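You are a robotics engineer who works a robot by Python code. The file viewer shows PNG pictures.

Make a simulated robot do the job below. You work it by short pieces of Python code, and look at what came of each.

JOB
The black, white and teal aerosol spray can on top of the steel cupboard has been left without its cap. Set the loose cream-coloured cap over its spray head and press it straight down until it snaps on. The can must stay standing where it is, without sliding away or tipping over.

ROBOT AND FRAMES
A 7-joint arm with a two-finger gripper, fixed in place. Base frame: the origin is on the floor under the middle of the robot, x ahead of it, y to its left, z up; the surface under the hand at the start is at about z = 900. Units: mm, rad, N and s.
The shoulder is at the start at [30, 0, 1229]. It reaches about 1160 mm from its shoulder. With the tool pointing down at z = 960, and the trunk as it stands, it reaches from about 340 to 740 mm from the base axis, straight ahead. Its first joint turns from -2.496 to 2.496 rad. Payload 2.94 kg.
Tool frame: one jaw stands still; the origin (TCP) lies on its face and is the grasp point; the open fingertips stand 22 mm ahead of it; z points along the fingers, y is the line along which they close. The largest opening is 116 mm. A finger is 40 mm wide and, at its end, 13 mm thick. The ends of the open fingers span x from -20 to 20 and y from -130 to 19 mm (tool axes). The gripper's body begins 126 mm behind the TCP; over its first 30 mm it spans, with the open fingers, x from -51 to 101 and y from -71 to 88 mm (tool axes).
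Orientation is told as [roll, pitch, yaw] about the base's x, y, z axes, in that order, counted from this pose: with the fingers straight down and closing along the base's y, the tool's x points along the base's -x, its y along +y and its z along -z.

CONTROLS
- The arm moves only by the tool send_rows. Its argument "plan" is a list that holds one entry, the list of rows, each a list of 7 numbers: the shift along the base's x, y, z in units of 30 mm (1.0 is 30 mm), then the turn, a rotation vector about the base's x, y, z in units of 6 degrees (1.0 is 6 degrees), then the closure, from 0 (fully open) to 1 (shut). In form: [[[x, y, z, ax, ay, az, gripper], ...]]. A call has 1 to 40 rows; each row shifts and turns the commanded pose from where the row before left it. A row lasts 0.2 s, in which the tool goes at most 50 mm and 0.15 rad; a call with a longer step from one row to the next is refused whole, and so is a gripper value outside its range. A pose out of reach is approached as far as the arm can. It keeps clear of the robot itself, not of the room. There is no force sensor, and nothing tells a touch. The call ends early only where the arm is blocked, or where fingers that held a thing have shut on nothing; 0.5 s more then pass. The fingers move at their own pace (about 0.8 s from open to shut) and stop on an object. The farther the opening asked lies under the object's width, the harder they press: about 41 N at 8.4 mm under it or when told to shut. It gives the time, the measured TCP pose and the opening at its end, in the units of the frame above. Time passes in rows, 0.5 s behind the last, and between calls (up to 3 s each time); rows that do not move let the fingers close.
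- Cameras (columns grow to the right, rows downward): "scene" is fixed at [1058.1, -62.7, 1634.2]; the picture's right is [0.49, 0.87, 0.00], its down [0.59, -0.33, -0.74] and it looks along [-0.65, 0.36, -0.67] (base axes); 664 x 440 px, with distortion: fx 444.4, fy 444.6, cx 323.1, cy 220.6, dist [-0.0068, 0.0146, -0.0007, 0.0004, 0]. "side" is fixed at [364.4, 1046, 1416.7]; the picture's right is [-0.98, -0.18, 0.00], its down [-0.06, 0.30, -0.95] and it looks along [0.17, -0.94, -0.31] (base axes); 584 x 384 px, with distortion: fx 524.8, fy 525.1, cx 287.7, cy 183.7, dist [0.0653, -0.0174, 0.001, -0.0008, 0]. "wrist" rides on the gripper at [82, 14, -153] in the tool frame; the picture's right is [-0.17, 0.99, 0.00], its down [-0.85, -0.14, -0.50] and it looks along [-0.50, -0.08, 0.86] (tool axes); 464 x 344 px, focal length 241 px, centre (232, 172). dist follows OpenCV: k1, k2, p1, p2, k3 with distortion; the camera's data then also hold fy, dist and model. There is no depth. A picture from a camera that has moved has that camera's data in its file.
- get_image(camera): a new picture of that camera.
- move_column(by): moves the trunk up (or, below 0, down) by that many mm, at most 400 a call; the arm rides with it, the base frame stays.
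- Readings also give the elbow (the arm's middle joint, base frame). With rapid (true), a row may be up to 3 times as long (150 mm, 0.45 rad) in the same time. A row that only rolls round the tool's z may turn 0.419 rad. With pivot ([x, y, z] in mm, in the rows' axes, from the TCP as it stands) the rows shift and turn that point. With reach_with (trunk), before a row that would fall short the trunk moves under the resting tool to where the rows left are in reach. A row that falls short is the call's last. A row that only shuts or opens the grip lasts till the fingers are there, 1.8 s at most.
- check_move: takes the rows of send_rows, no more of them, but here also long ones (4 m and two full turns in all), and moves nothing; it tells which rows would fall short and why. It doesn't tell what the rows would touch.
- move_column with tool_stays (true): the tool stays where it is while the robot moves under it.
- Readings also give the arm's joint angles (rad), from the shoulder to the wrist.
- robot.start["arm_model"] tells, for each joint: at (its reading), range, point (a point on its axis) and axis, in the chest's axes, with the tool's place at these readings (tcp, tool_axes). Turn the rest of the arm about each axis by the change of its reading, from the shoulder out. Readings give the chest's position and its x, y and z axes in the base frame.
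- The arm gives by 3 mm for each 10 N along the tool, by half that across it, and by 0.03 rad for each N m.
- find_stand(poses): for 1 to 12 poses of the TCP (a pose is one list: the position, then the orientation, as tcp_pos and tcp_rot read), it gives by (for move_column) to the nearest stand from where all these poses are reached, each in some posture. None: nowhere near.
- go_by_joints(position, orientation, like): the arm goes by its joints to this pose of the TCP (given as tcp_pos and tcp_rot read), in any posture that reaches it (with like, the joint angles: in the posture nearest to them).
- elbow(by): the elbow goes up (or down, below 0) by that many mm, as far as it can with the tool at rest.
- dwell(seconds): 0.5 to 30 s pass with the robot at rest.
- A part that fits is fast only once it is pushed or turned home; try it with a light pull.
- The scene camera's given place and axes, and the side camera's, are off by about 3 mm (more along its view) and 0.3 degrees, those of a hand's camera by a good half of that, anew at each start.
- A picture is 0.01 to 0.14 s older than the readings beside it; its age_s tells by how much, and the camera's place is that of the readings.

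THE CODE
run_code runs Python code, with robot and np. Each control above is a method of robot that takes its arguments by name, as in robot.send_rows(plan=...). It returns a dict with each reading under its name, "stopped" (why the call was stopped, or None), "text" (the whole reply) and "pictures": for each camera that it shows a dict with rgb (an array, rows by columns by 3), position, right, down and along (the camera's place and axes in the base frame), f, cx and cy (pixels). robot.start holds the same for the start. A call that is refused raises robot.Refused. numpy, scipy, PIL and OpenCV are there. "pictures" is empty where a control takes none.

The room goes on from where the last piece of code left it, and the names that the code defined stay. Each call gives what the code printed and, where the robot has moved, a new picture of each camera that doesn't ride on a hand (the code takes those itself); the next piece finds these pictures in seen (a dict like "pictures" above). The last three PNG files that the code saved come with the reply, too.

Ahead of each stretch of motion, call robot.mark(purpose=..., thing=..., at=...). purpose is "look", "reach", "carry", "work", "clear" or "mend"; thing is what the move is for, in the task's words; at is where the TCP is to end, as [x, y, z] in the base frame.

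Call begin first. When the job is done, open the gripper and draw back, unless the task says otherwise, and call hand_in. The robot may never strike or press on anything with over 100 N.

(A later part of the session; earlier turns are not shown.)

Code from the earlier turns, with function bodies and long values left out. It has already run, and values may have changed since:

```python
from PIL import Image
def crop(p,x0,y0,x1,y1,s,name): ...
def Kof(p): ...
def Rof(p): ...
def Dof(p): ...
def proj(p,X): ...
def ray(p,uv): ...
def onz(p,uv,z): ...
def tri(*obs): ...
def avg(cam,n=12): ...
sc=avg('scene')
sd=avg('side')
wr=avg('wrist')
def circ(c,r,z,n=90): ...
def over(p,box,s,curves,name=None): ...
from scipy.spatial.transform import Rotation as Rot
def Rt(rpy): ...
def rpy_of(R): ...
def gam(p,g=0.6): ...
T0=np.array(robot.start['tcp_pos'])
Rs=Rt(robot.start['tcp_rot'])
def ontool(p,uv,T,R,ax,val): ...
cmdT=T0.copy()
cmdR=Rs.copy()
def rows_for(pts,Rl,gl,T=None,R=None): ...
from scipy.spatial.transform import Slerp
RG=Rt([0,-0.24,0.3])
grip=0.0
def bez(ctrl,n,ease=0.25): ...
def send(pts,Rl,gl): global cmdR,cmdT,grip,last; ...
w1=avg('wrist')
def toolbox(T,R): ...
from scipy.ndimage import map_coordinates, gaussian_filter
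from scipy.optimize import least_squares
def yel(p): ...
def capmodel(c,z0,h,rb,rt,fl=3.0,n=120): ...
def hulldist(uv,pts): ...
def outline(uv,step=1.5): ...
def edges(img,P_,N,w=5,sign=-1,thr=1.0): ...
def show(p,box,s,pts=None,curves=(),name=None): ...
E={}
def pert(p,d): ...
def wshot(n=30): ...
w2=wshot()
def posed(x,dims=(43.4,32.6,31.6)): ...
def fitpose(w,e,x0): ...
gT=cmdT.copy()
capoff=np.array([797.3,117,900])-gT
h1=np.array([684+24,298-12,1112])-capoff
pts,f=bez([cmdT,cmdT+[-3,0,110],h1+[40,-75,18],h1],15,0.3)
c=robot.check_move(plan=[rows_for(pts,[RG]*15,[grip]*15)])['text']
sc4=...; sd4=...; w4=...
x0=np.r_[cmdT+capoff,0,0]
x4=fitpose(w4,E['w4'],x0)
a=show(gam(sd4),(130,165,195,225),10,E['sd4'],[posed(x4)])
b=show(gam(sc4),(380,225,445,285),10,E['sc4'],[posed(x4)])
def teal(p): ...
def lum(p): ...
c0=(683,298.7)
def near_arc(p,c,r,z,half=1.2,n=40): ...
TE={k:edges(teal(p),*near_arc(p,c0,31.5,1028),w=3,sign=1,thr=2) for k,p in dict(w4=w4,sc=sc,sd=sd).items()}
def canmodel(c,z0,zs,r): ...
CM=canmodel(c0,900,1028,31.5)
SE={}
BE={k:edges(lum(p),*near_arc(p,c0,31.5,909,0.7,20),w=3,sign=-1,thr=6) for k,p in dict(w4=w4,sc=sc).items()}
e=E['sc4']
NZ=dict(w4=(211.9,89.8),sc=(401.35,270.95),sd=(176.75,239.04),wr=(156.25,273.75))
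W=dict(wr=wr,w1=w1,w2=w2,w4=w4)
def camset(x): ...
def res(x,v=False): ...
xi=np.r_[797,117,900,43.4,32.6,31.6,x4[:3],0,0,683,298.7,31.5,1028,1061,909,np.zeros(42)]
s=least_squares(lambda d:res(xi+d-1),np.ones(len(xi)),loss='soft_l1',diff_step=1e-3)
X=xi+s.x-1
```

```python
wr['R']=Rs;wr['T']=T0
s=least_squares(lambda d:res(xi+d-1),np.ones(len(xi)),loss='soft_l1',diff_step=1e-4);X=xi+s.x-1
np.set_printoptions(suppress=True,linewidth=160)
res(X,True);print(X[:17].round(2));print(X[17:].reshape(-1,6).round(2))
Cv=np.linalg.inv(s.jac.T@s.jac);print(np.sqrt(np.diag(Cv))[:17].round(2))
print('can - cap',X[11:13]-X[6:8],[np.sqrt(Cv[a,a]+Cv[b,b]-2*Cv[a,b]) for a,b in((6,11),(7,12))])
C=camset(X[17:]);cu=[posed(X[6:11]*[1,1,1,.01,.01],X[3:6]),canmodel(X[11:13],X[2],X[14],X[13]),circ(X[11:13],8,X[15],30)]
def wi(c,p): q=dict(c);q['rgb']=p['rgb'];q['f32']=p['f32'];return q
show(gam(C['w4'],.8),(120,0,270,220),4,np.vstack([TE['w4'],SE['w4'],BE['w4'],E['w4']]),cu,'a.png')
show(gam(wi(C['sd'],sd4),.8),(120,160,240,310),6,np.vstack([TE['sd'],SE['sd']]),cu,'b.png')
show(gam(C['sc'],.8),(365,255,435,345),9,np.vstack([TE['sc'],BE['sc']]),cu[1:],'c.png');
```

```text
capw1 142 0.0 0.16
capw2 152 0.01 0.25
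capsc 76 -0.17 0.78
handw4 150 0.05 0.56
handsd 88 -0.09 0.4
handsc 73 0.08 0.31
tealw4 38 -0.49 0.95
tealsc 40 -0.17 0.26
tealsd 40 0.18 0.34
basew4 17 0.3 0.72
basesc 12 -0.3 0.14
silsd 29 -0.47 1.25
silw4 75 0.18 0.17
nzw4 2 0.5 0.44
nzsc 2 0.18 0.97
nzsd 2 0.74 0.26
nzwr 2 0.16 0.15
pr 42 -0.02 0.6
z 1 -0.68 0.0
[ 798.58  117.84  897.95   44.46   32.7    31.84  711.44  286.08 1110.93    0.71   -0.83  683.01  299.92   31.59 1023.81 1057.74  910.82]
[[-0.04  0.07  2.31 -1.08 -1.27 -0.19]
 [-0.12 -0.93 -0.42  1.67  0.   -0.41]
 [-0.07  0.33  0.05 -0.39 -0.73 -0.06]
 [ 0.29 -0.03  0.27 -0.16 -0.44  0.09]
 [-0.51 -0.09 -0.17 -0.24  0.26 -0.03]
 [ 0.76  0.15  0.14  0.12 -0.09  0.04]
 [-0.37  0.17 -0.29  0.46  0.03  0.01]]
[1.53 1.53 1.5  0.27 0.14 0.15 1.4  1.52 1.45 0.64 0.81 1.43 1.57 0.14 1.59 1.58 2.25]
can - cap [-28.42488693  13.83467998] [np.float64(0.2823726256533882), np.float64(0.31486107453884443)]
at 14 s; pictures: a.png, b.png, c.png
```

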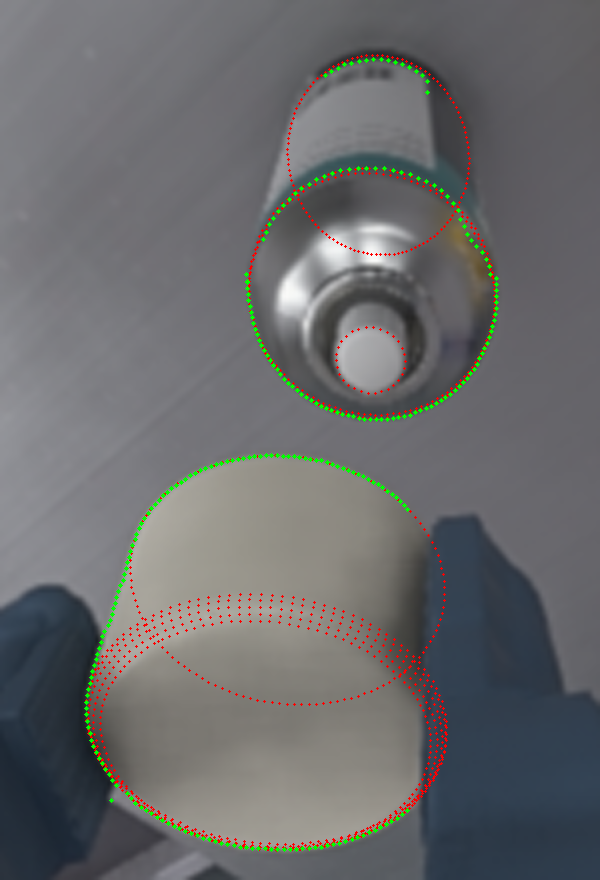

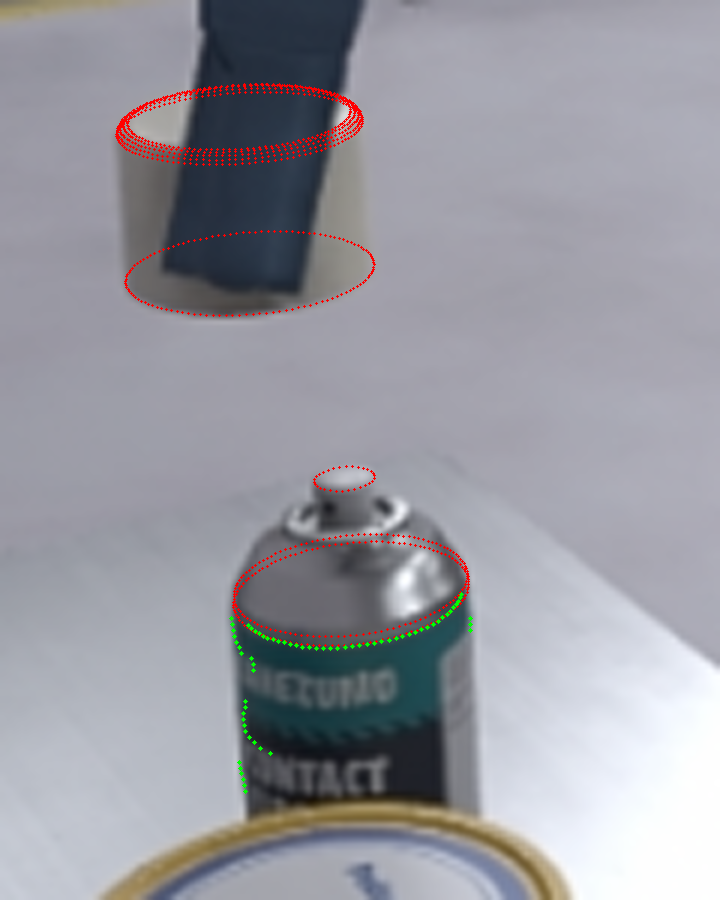

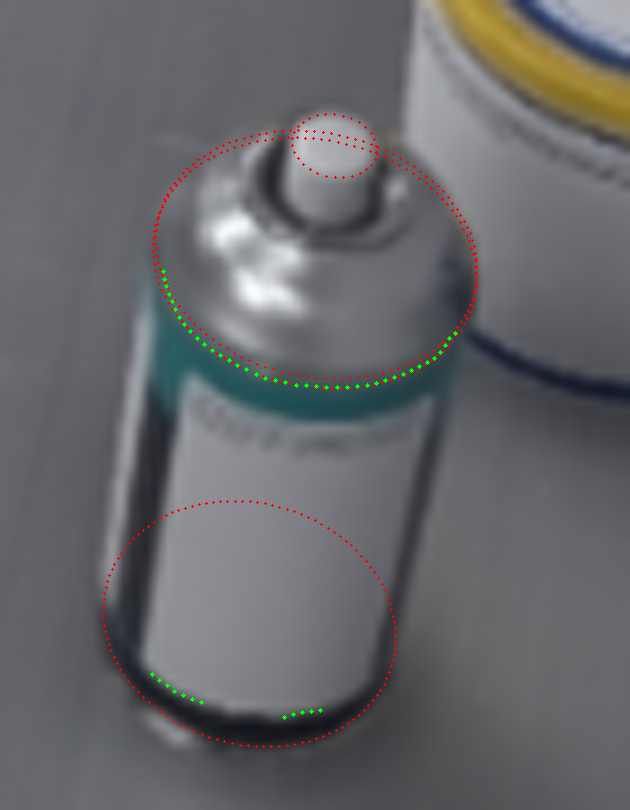

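```python
capb=X[6:9].copy();can=X[11:13].copy();zs=X[14];dims=X[3:6].copy()
capT=cmdR.T@(capb-cmdT)   # cap bottom centre in commanded tool axes
RP=Rot.from_rotvec([-0.006,0.007,0]).as_matrix()@RG
tgt=np.r_[can,1040]
cp,f=bez([capb,np.r_[can+[4,-2],1105],np.r_[can,1085],tgt],9,0.35)
Rl=list(Slerp([0,1],Rot.from_matrix([cmdR,RP]))(np.clip(f/0.7,0,1)).as_matrix())
pts=[c-R@capT for c,R in zip(cp,Rl)];print(cp.round(1))
robot.mark(purpose='carry',thing='cream-coloured cap',at=[float(v) for v in pts[-1]])
send(pts,Rl,[grip]*9)
w5=wshot(40);sc5=avg('scene');sd5=avg('side')
cu=[posed(np.r_[tgt,0,0],dims),canmodel(can,X[2],zs,X[13])]
crop(gam(w5,.8),110,30,290,230,5,'a.png')
show(gam(wi(C['sd'],sd5),.8),(140,200,220,300),10,None,cu,'b.png')
show(gam(wi(C['sc'],sc5),.8),(360,235,440,345),9,None,cu,'c.png');
```

```text
[[ 708.7  287.4 1110.2]
 [ 701.5  290.9 1107.1]
 [ 693.1  295.  1099.7]
 [ 687.6  297.7 1088.7]
 [ 684.8  299.  1076.4]
 [ 683.6  299.6 1063.8]
 [ 683.1  299.9 1051.8]
 [ 683.   299.9 1043.1]
 [ 683.   299.9 1040. ]]
time: 16.0
tcp_pos: [668.7, 331.9, 1073.4]
tcp_rot: [0.0, -0.229, 0.303]
width: 64.6
joint angles: [-0.735, 0.387, 0.182, 0.213, -0.208, 0.293, 0.197]
elbow: [428.7, 224.1, 1499.1]
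joints allow a turn about the tool's z of: [2.967, -3.142]
trunk travel left (down, up): [-407.0, 83.0]
chest position: [2.9, 2.4, 1313.1]
chest axes: [[1.0, 0.0, -0.0022], [0.0, 1.0, -0.0014], [0.0022, 0.0014, 1.0]]
stopped None cmd [ 669.7  332.4 1072.8] [-0.004 -0.232  0.301]
wrist 4.4367023
cam in tool [  82.39   12.74 -152.38] [[-0.1687, 0.9857, 0.0006], [-0.8522, -0.1455, -0.5026], [-0.4953, -0.0853, 0.8645]]
scene 0.7294301
side 0.7292593
at 16 s; pictures: scene, side, a.png, b.png, c.png
```

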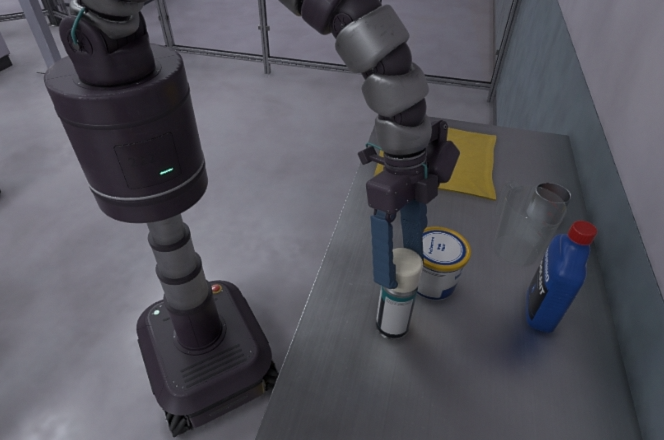

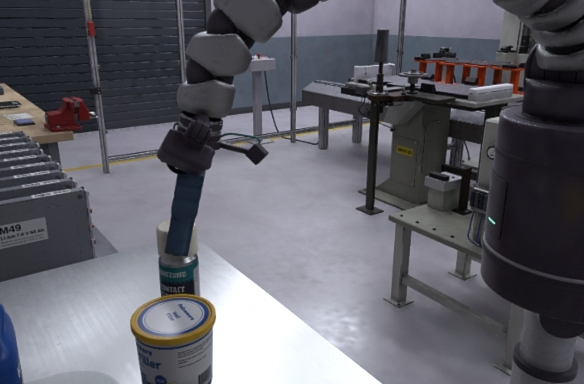

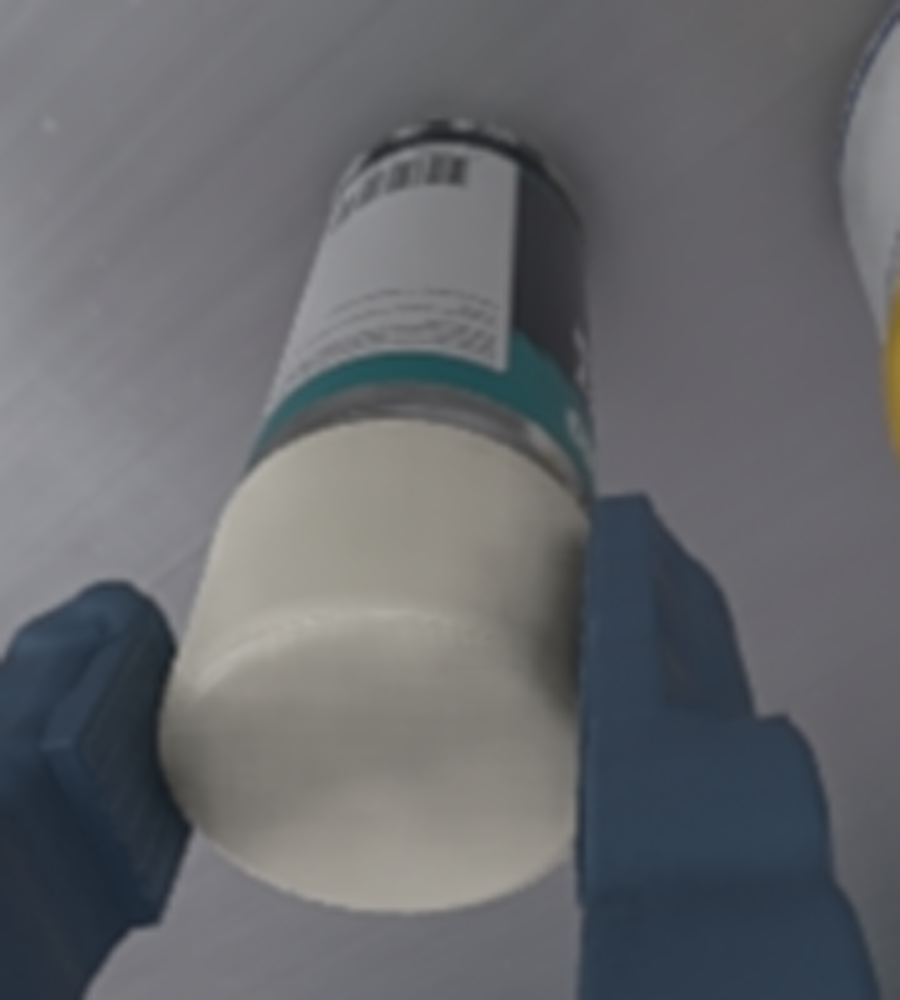

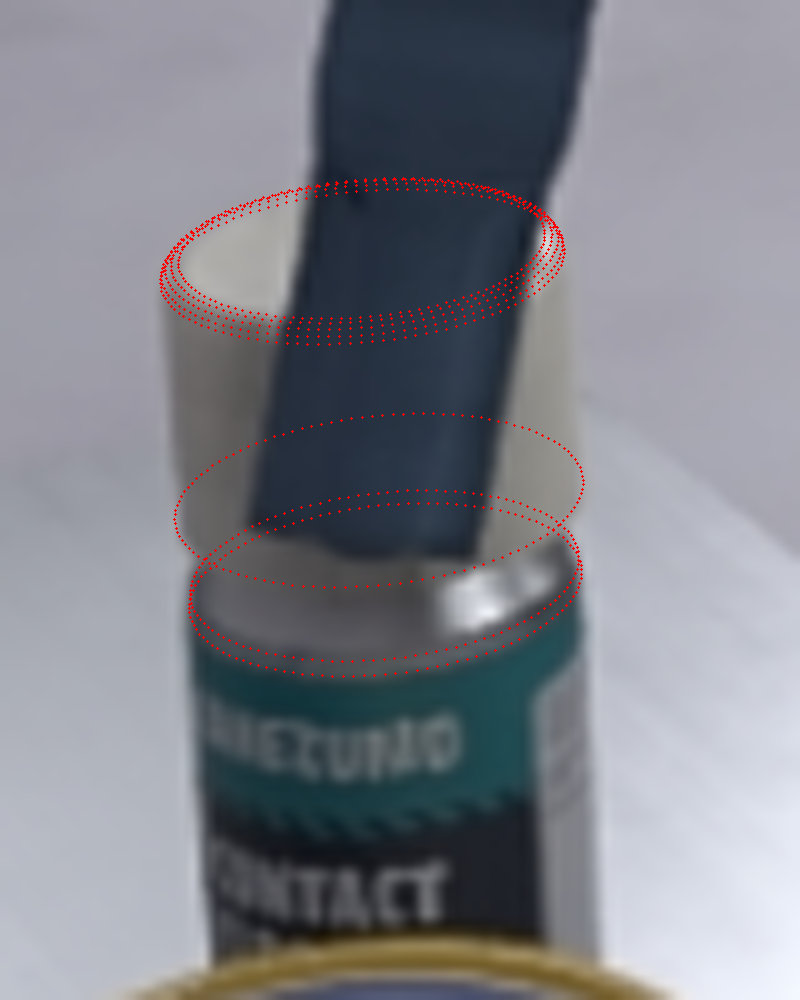

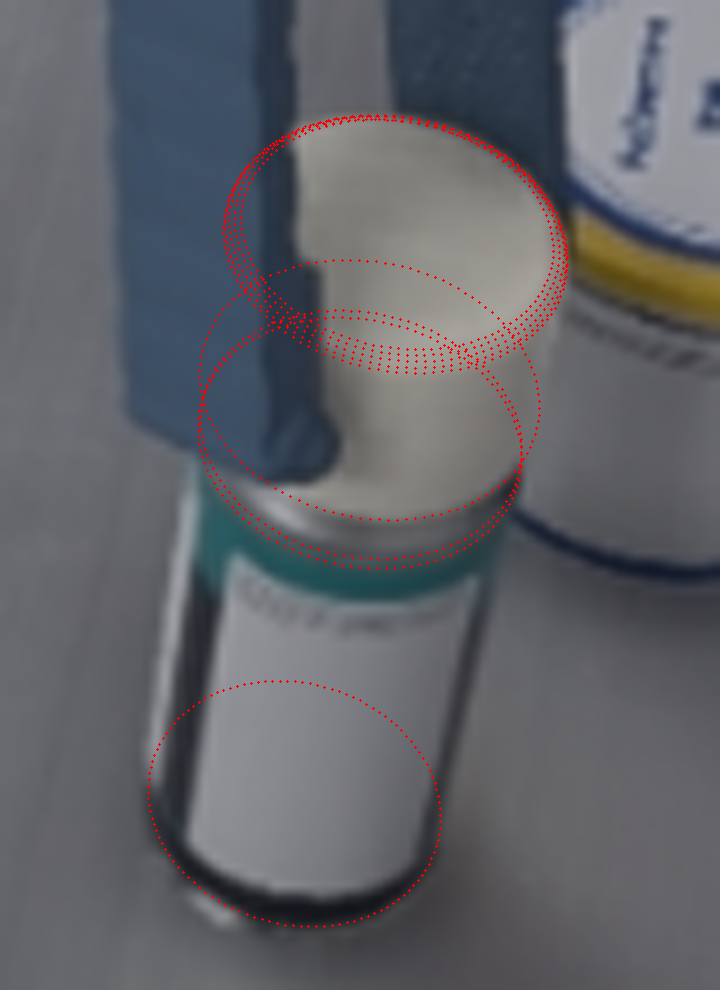

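```python
def capfix(scp,sdp,x0,name=None):
    a=wi(C['sc'],scp);b=wi(C['sd'],sdp);M=posed(x0,dims)
    ua=proj(a,x0[:3])[0];ub=proj(b,x0[:3])[0]
    ea=edges(yel(a),*outline(proj(a,M),1.0),w=3,thr=2);eb=edges(yel(b),*outline(proj(b,M),1.0),w=3,thr=2)
    ea=ea[(ea[:,0]>ua[0]-4)&~((ea[:,0]>ua[0]+17)&(ea[:,1]>ua[1]-21)&(ea[:,1]<ua[1]-5))]
    eb=eb[~((eb[:,0]>ub[0]-14)&(eb[:,0]<ub[0]+12)&(eb[:,1]>ub[1]))&~((eb[:,0]>ub[0]-9)&(eb[:,1]<ub[1]-22))]
    s=least_squares(lambda x:np.r_[hulldist(proj(a,posed(x,dims)),ea),hulldist(proj(b,posed(x,dims)),eb)],x0,loss='soft_l1',f_scale=.3,x_scale=[1,1,1,.02,.02])
    print('cap rel. can',(s.x-np.r_[can,zs,0,0]).round(3),np.std(s.fun).round(2))
    if name:
        Image.fromarray(np.hstack([show(gam(b,.8),(145,210,215,290),9,eb),show(gam(a,.8),(367,240,437,320),9,ea)])).save(name)
    return s.x
x5=capfix(sc5,sd5,np.r_[tgt,0,0],'a.png')
def wcal(w):
    x=X[17:];return pert(w,np.r_[w['R']@x[12:15]*1.3,w['R']@x[15:18]*.003])
capcam=Rof(C['w4'])@(capb-C['w4']['position'])
q=wcal(w5);cb=q['position']+Rof(q).T@capcam;print(cb)
te=edges(teal(q),*near_arc(q,cb[:2],31.6,cb[2]-16,1.1),w=3,sign=1,thr=2)
be=edges(lum(q),*near_arc(q,cb[:2],31.6,cb[2]-129,0.6,20),w=3,sign=-1,thr=6)
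s_=least_squares(lambda x:hulldist(proj(q,circ(x,X[13]-.3,cb[2]-(x5[2]-zs),120)),te),cb[:2],loss='soft_l1',f_scale=.3);print('cap rel can (wrist)',cb[:2]-s_.x,np.std(s_.fun))
show(gam(q,.8),(130,40,260,160),7,np.vstack([te,be]),[circ(cb[:2],X[13],z,160) for z in cb[2]-(x5[2]-zs)-np.array([0,30,60,90,120])]+[circ(cb[:2],dims[1],cb[2],160)],'b.png');
```

```text
cap rel. can [-0.941 -0.203 15.223 -0.019  0.007] 0.26
[ 682.69553729  300.27569722 1039.37097316]
cap rel can (wrist) [-0.28462612 -0.30435815] 0.27301653392152275
at 16 s; pictures: a.png, b.png
```

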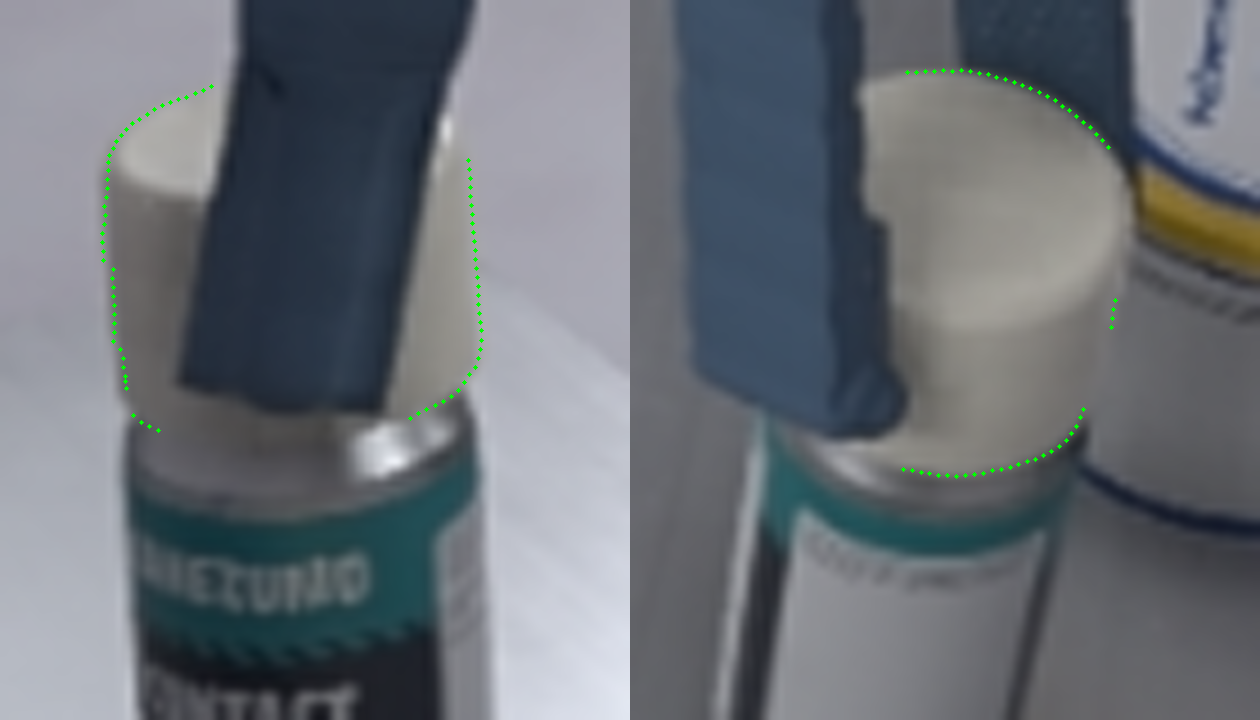

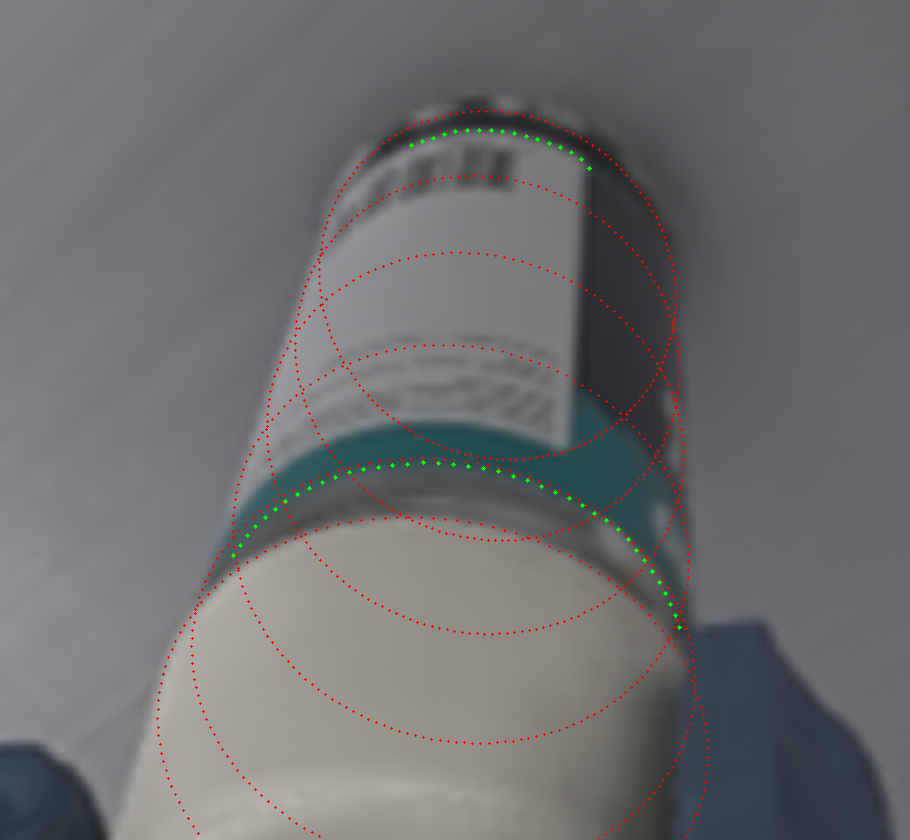

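```python
hT=cmdT.copy()
dz=[3,7,11,14,17,19.5,21.5,23]
pts=[hT+[0.5*min(1,d/10),0.3*min(1,d/10),-d] for d in dz]
robot.mark(purpose='work',thing='cream-coloured cap',at=[float(v) for v in pts[-1]])
send(pts,[RP]*len(pts),[grip]*len(pts))
w6=wshot(30);sc6=avg('scene');sd6=avg('side')
print(w6['position']-w5['position'],Rot.from_matrix(Rof(w6).T@Rof(w5)).as_rotvec())
x6=capfix(sc6,sd6,np.r_[can,zs,0,0]);x6=capfix(sc6,sd6,x6,'a.png')
crop(gam(w6,.8),110,30,290,230,5,'b.png')
```

```text
time: 17.6
tcp_pos: [669.2, 330.7, 1062.2]
tcp_rot: [-0.01, -0.236, 0.304]
width: 64.6
joint angles: [-0.733, 0.398, 0.175, 0.208, -0.206, 0.288, 0.204]
elbow: [432.2, 225.3, 1483.6]
joints allow a turn about the tool's z of: [2.967, -3.491]
trunk travel left (down, up): [-407.0, 83.0]
chest position: [0.1, -1.3, 1313.1]
chest axes: [[1.0, 0.0, -0.0002], [0.0, 1.0, -0.0003], [0.0002, 0.0003, 1.0]]
stopped None cmd [ 670.2  332.7 1049.8] [-0.004 -0.232  0.301]
wrist 4.4388323
cam in tool [  80.93   14.12 -152.7 ] [[-0.1669, 0.986, -0.0002], [-0.853, -0.1445, -0.5016], [-0.4946, -0.0835, 0.8651]]
scene 0.72932434
side 0.7295184
[  0.1   1.6 -11.5] [-0.00699456 -0.00846226  0.00065639]
cap rel. can [ 0.341 -1.061  3.926 -0.081 -0.007] 0.43
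cap rel. can [ 0.396 -0.993  3.985 -0.082 -0.015] 0.43
at 18 s; pictures: scene, side, a.png, b.png
```

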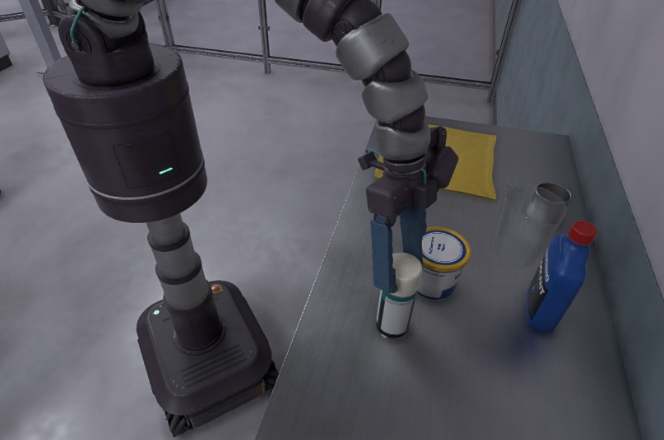

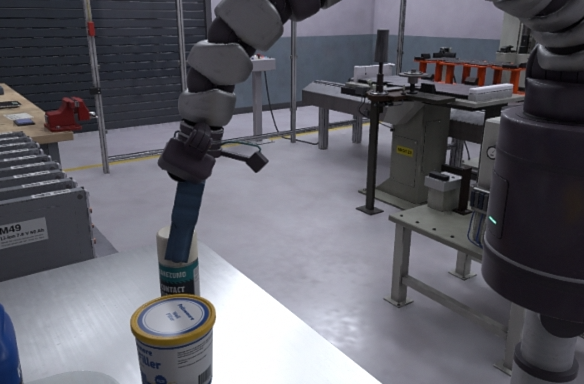

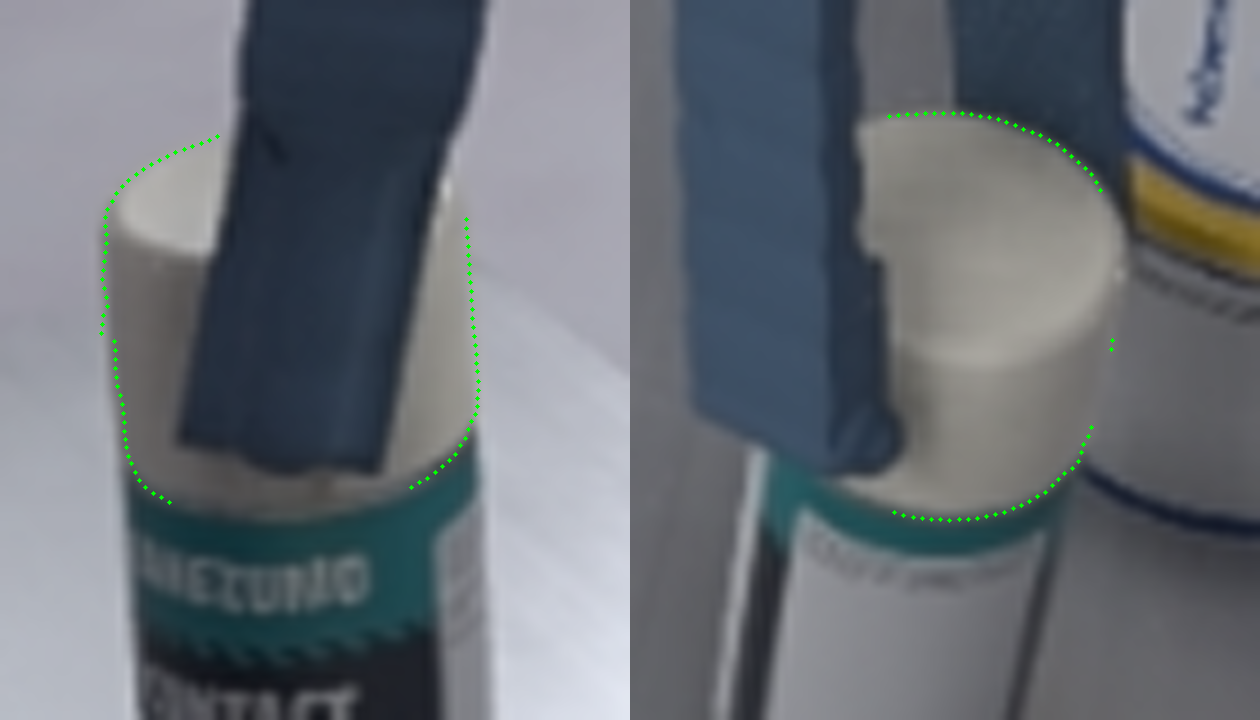

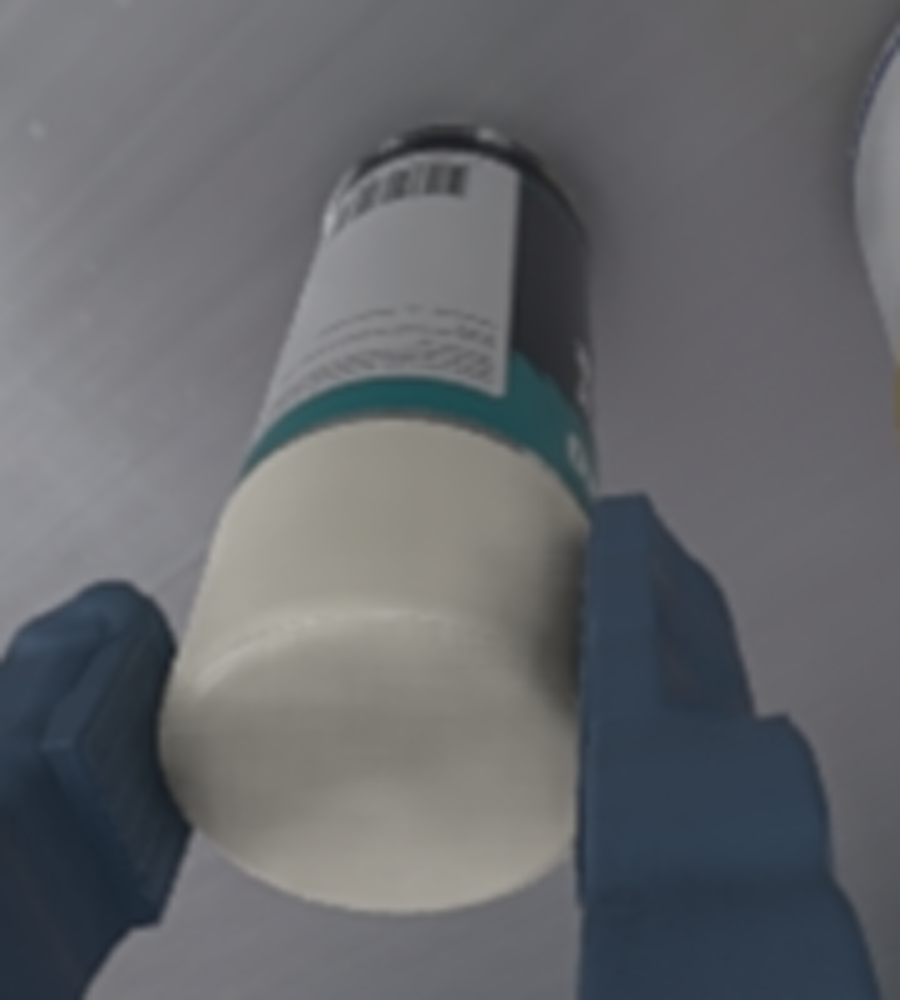

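```python
dz=[25,27,28.3,29]
pts=[hT+[0.5+0.1*(d-23),0.3+0.05*(d-23),-d] for d in dz]
robot.mark(purpose='work',thing='cream-coloured cap',at=[float(v) for v in pts[-1]])
send(pts,[RP]*len(pts),[grip]*len(pts))
w7=wshot(30);sc7=avg('scene');sd7=avg('side')
print(w7['position']-w5['position'],Rot.from_matrix(Rof(w7).T@Rof(w5)).as_rotvec())
x7=capfix(sc7,sd7,np.r_[can,zs+2,0,0],'a.png')
def shift(a,b,box):
    x0,y0,x1,y1=box;A=gaussian_filter(lum(a),.7);B=gaussian_filter(lum(b),.7);yy,xx=np.mgrid[y0:y1,x0:x1]
    s=least_squares(lambda d:(map_coordinates(B,[yy+d[1]-1,xx+d[0]-1],order=1)*d[2]+d[3]-1-A[y0:y1,x0:x1]).ravel().astype(float),[1.1,1.1,1,1],diff_step=2e-2,loss='soft_l1')
    return (s.x[:2]-1).round(2)
print('cap top',shift(sd6,sd7,(153,224,166,242)),'can',shift(sd,sd7,(162,270,196,292)),'can scene',shift(sc,sc7,(374,305,414,340)))
def two(ps,box,s,name):
    Image.fromarray(np.hstack([over(gam(p,.8),box,s,[]) for p in ps])).save(name)
two([w6,w7],(140,85,240,220),6,'b.png')
```

```text
time: 18.5
tcp_pos: [669.4, 331.0, 1061.7]
tcp_rot: [-0.014, -0.242, 0.303]
width: 64.6
joint angles: [-0.733, 0.4, 0.173, 0.209, -0.213, 0.286, 0.215]
elbow: [432.3, 230.1, 1482.5]
joints allow a turn about the tool's z of: [2.967, -3.316]
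trunk travel left (down, up): [-407.0, 83.0]
chest position: [-1.0, -0.3, 1313.7]
chest axes: [[1.0, 0.0, 0.0007], [0.0, 1.0, 0.0002], [-0.0007, -0.0002, 1.0]]
stopped None cmd [ 670.8  333.  1043.8] [-0.004 -0.232  0.301]
wrist 4.412668
cam in tool [  82.22   13.86 -153.38] [[-0.1659, 0.9861, -0.0001], [-0.852, -0.1434, -0.5036], [-0.4966, -0.0834, 0.864]]
scene 0.7290803
side 0.7296548
[ -1.9   1.7 -12.4] [-0.00889731 -0.01770907 -0.00036528]
cap rel. can [ 0.523 -0.675  3.922 -0.072 -0.017] 0.44
cap top [-0.07  0.07] can [-0.14  0.09] can scene [0.08 0.03]
at 19 s; pictures: scene, side, a.png, b.png
```

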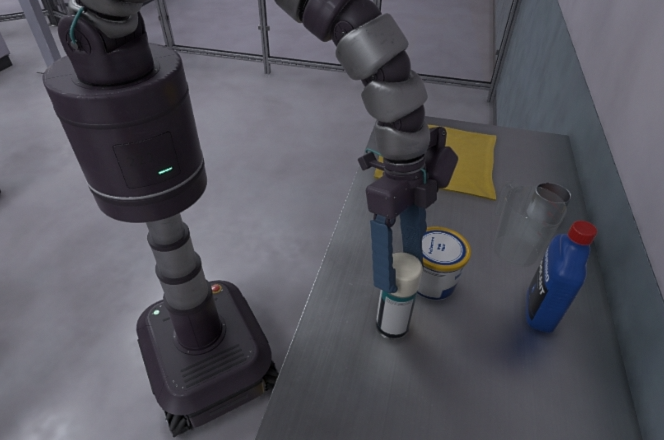

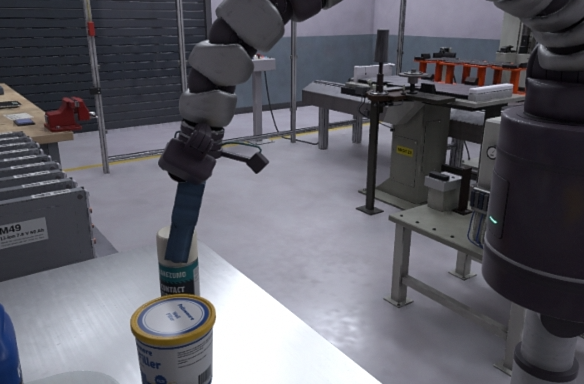

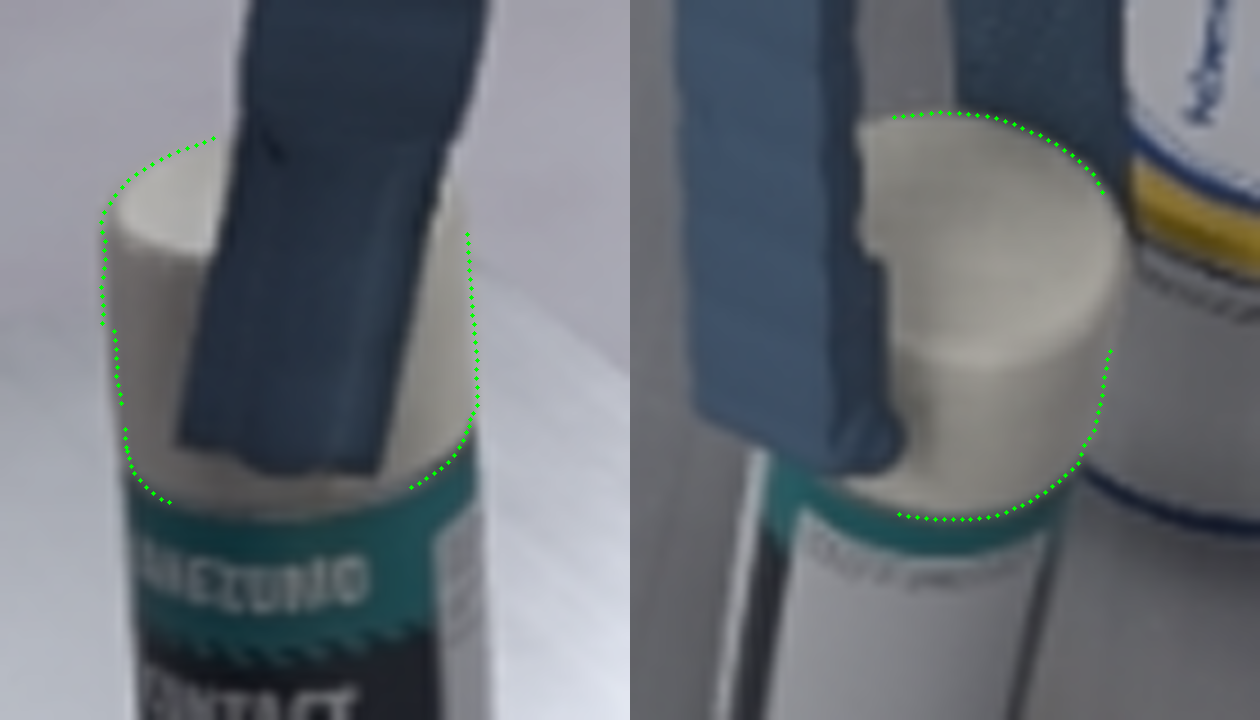

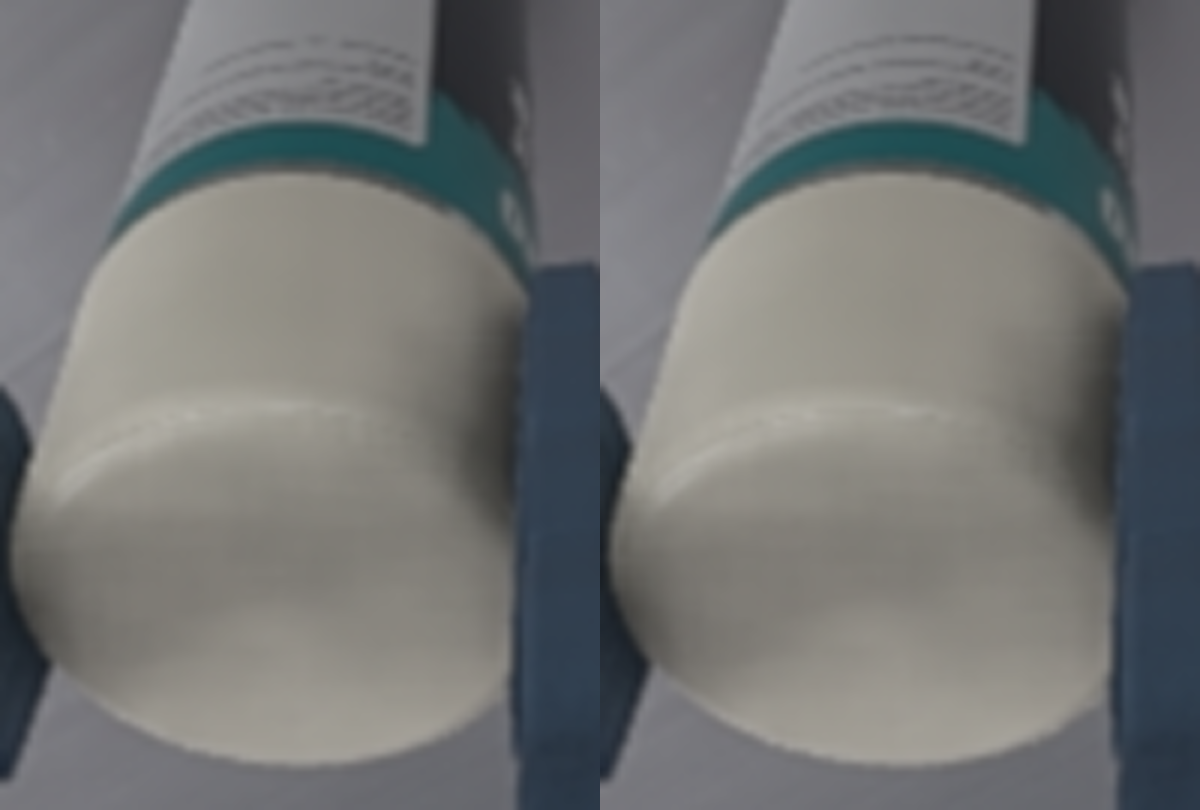

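```python
dz=[26,20,14.5,11,9,8]
pts=[hT+[0.5+0.1*max(0,d-23),0.3+0.05*max(0,d-23),-d] for d in dz]
robot.mark(purpose='work',thing='cream-coloured cap',at=[float(v) for v in pts[-1]])
send(pts,[RP]*len(pts),[grip]*len(pts))
w8=wshot(30);sc8=avg('scene');sd8=avg('side')
print(w8['position']-w5['position'],Rot.from_matrix(Rof(w8).T@Rof(w5)).as_rotvec())
print('cap top',shift(sd7,sd8,(153,224,166,242)),'can',shift(sd7,sd8,(162,270,196,290)),'can scene',shift(sc7,sc8,(374,305,414,340)))
two([w7,w8],(140,45,240,220),5,'a.png');two([sd7,sd8],(145,210,215,300),9,'b.png')
```

```text
time: 20.1
tcp_pos: [668.9, 330.8, 1065.3]
tcp_rot: [0.002, -0.226, 0.299]
width: 64.6
joint angles: [-0.726, 0.393, 0.175, 0.213, -0.195, 0.29, 0.195]
elbow: [430.8, 225.2, 1489.8]
joints allow a turn about the tool's z of: [2.967, -3.491]
trunk travel left (down, up): [-407.0, 83.0]
chest position: [3.1, 1.7, 1313.0]
chest axes: [[1.0, 0.0, -0.0022], [0.0, 1.0, -0.0014], [0.0022, 0.0014, 1.0]]
stopped None cmd [ 670.2  332.7 1064.8] [-0.004 -0.232  0.301]
wrist 4.374872
cam in tool [  82.4    14.05 -152.72] [[-0.1637, 0.9865, -0.0005], [-0.8524, -0.1417, -0.5033], [-0.4966, -0.0819, 0.8641]]
scene 0.72964686
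side 0.7299964
[ 0.1  0.4 -7.4] [0.00110447 0.00235912 0.0016068 ]
cap top [ 0.63 -1.46] can [ 1.28 -1.18] can scene [-0.8  -2.06]
at 20 s; pictures: scene, side, a.png, b.png
```

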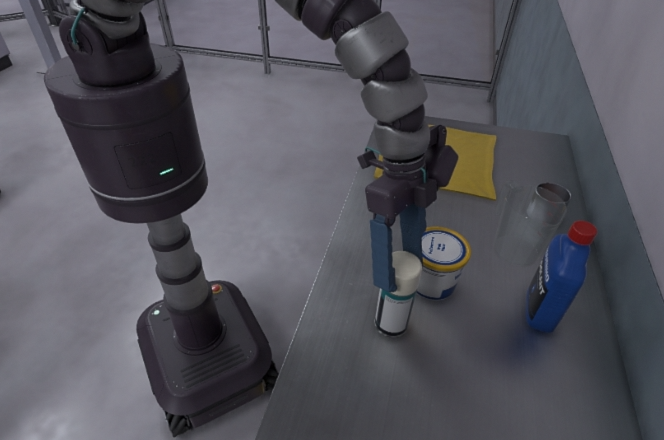

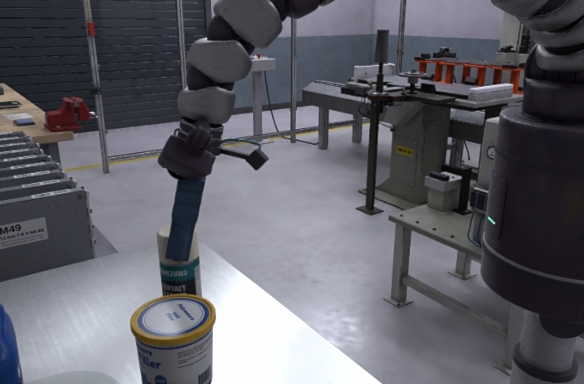

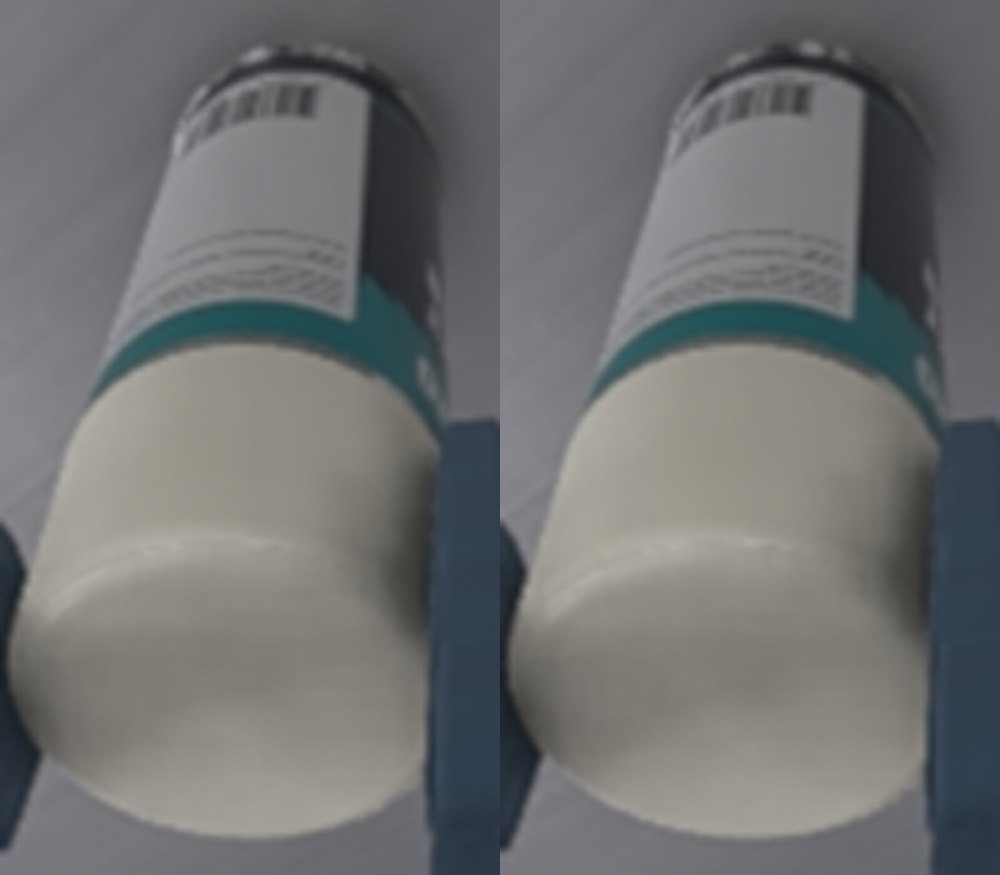

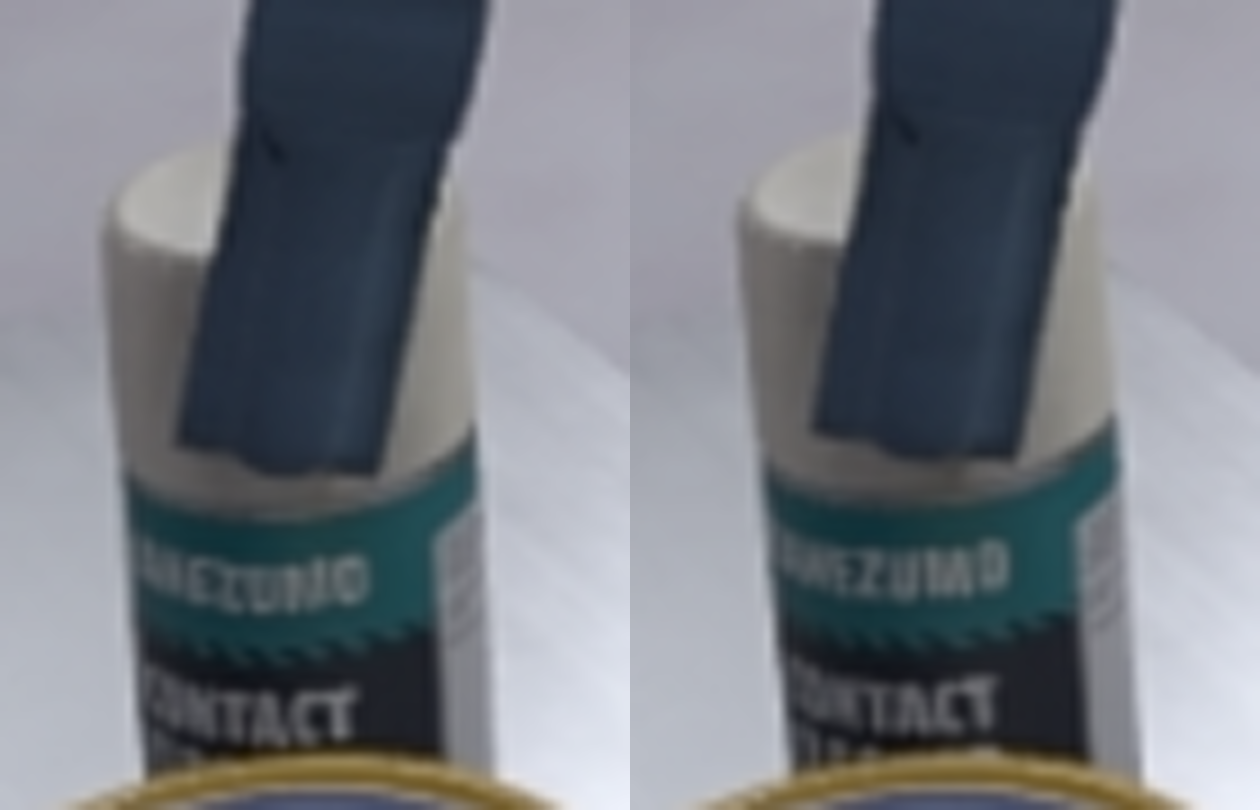

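```python
RD=Rot.from_rotvec([-0.003,-0.011,0]).as_matrix()@RP
dT=hT+[1.3,0.3,-12.3]
f=np.array([0.4,0.8,1.0])
robot.mark(purpose='carry',thing='aerosol spray can',at=[float(v) for v in dT])
send([cmdT+(dT-cmdT)*a for a in f],list(Slerp([0,1],Rot.from_matrix([RP,RD]))(f).as_matrix()),[grip]*3)
y_=RD[:,1];z_=RD[:,2]
end=dT+12*y_-135*z_
p2,f=bez([dT+2*y_,dT+10*y_-10*z_,dT+12*y_-50*z_,end],8,0.35)
pts=[dT,dT+0.5*y_,dT+2*y_]+list(p2);gl=[0.36,0.25,0.15,0.05]+[0.0]*7
robot.mark(purpose='clear',thing='cream-coloured cap',at=[float(v) for v in end])
send(pts,[RD]*len(pts),gl)
w9=wshot(30);sc9=avg('scene');sd9=avg('side')
print('cap top',shift(sd7,sd9,(153,224,164,242)),'can',shift(sd,sd9,(162,270,196,290)),'can scene',shift(sc,sc9,(374,305,414,340)))
crop(gam(w9,.8),100,0,320,230,4,'a.png');two([sd,sd9],(145,210,215,300),9,'b.png');two([sc,sc9],(360,235,440,345),7,'c.png')
```

```text
time: 21.0
tcp_pos: [669.2, 332.4, 1062.3]
tcp_rot: [-0.006, -0.237, 0.304]
width: 64.6
joint angles: [-0.724, 0.393, 0.171, 0.216, -0.206, 0.281, 0.206]
elbow: [433.8, 226.9, 1485.7]
joints allow a turn about the tool's z of: [2.967, -3.316]
trunk travel left (down, up): [-407.0, 83.0]
chest position: [2.6, 1.6, 1313.1]
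chest axes: [[1.0, 0.0001, -0.002], [-0.0001, 1.0, -0.0014], [0.002, 0.0014, 1.0]]
stopped None cmd [ 671.   332.7 1060.5] [-0.01  -0.241  0.302]
time: 24.1
tcp_pos: [636.4, 336.2, 1191.6]
tcp_rot: [-0.006, -0.241, 0.302]
width: 116.2
joint angles: [-0.698, 0.3, 0.127, 0.248, -0.244, 0.335, 0.284]
elbow: [390.1, 207.2, 1590.9]
joints allow a turn about the tool's z of: [2.618, -3.142]
trunk travel left (down, up): [-407.0, 83.0]
chest position: [2.7, 1.6, 1313.0]
chest axes: [[1.0, 0.0, -0.002], [0.0, 1.0, -0.0013], [0.002, 0.0013, 1.0]]
stopped None cmd [ 636.2  335.9 1191.5] [-0.01  -0.241  0.302]
wrist 3.429835
cam in tool [  83.95   13.26 -153.45] [[-0.1657, 0.9862, 0.0004], [-0.8523, -0.143, -0.5031], [-0.4961, -0.0837, 0.8642]]
scene 0.72959584
side 0.72933066
cap top [ 0.64 -0.23] can [0.57 0.06] can scene [-0.2  -0.36]
at 24 s; pictures: scene, side, a.png, b.png, c.png
```

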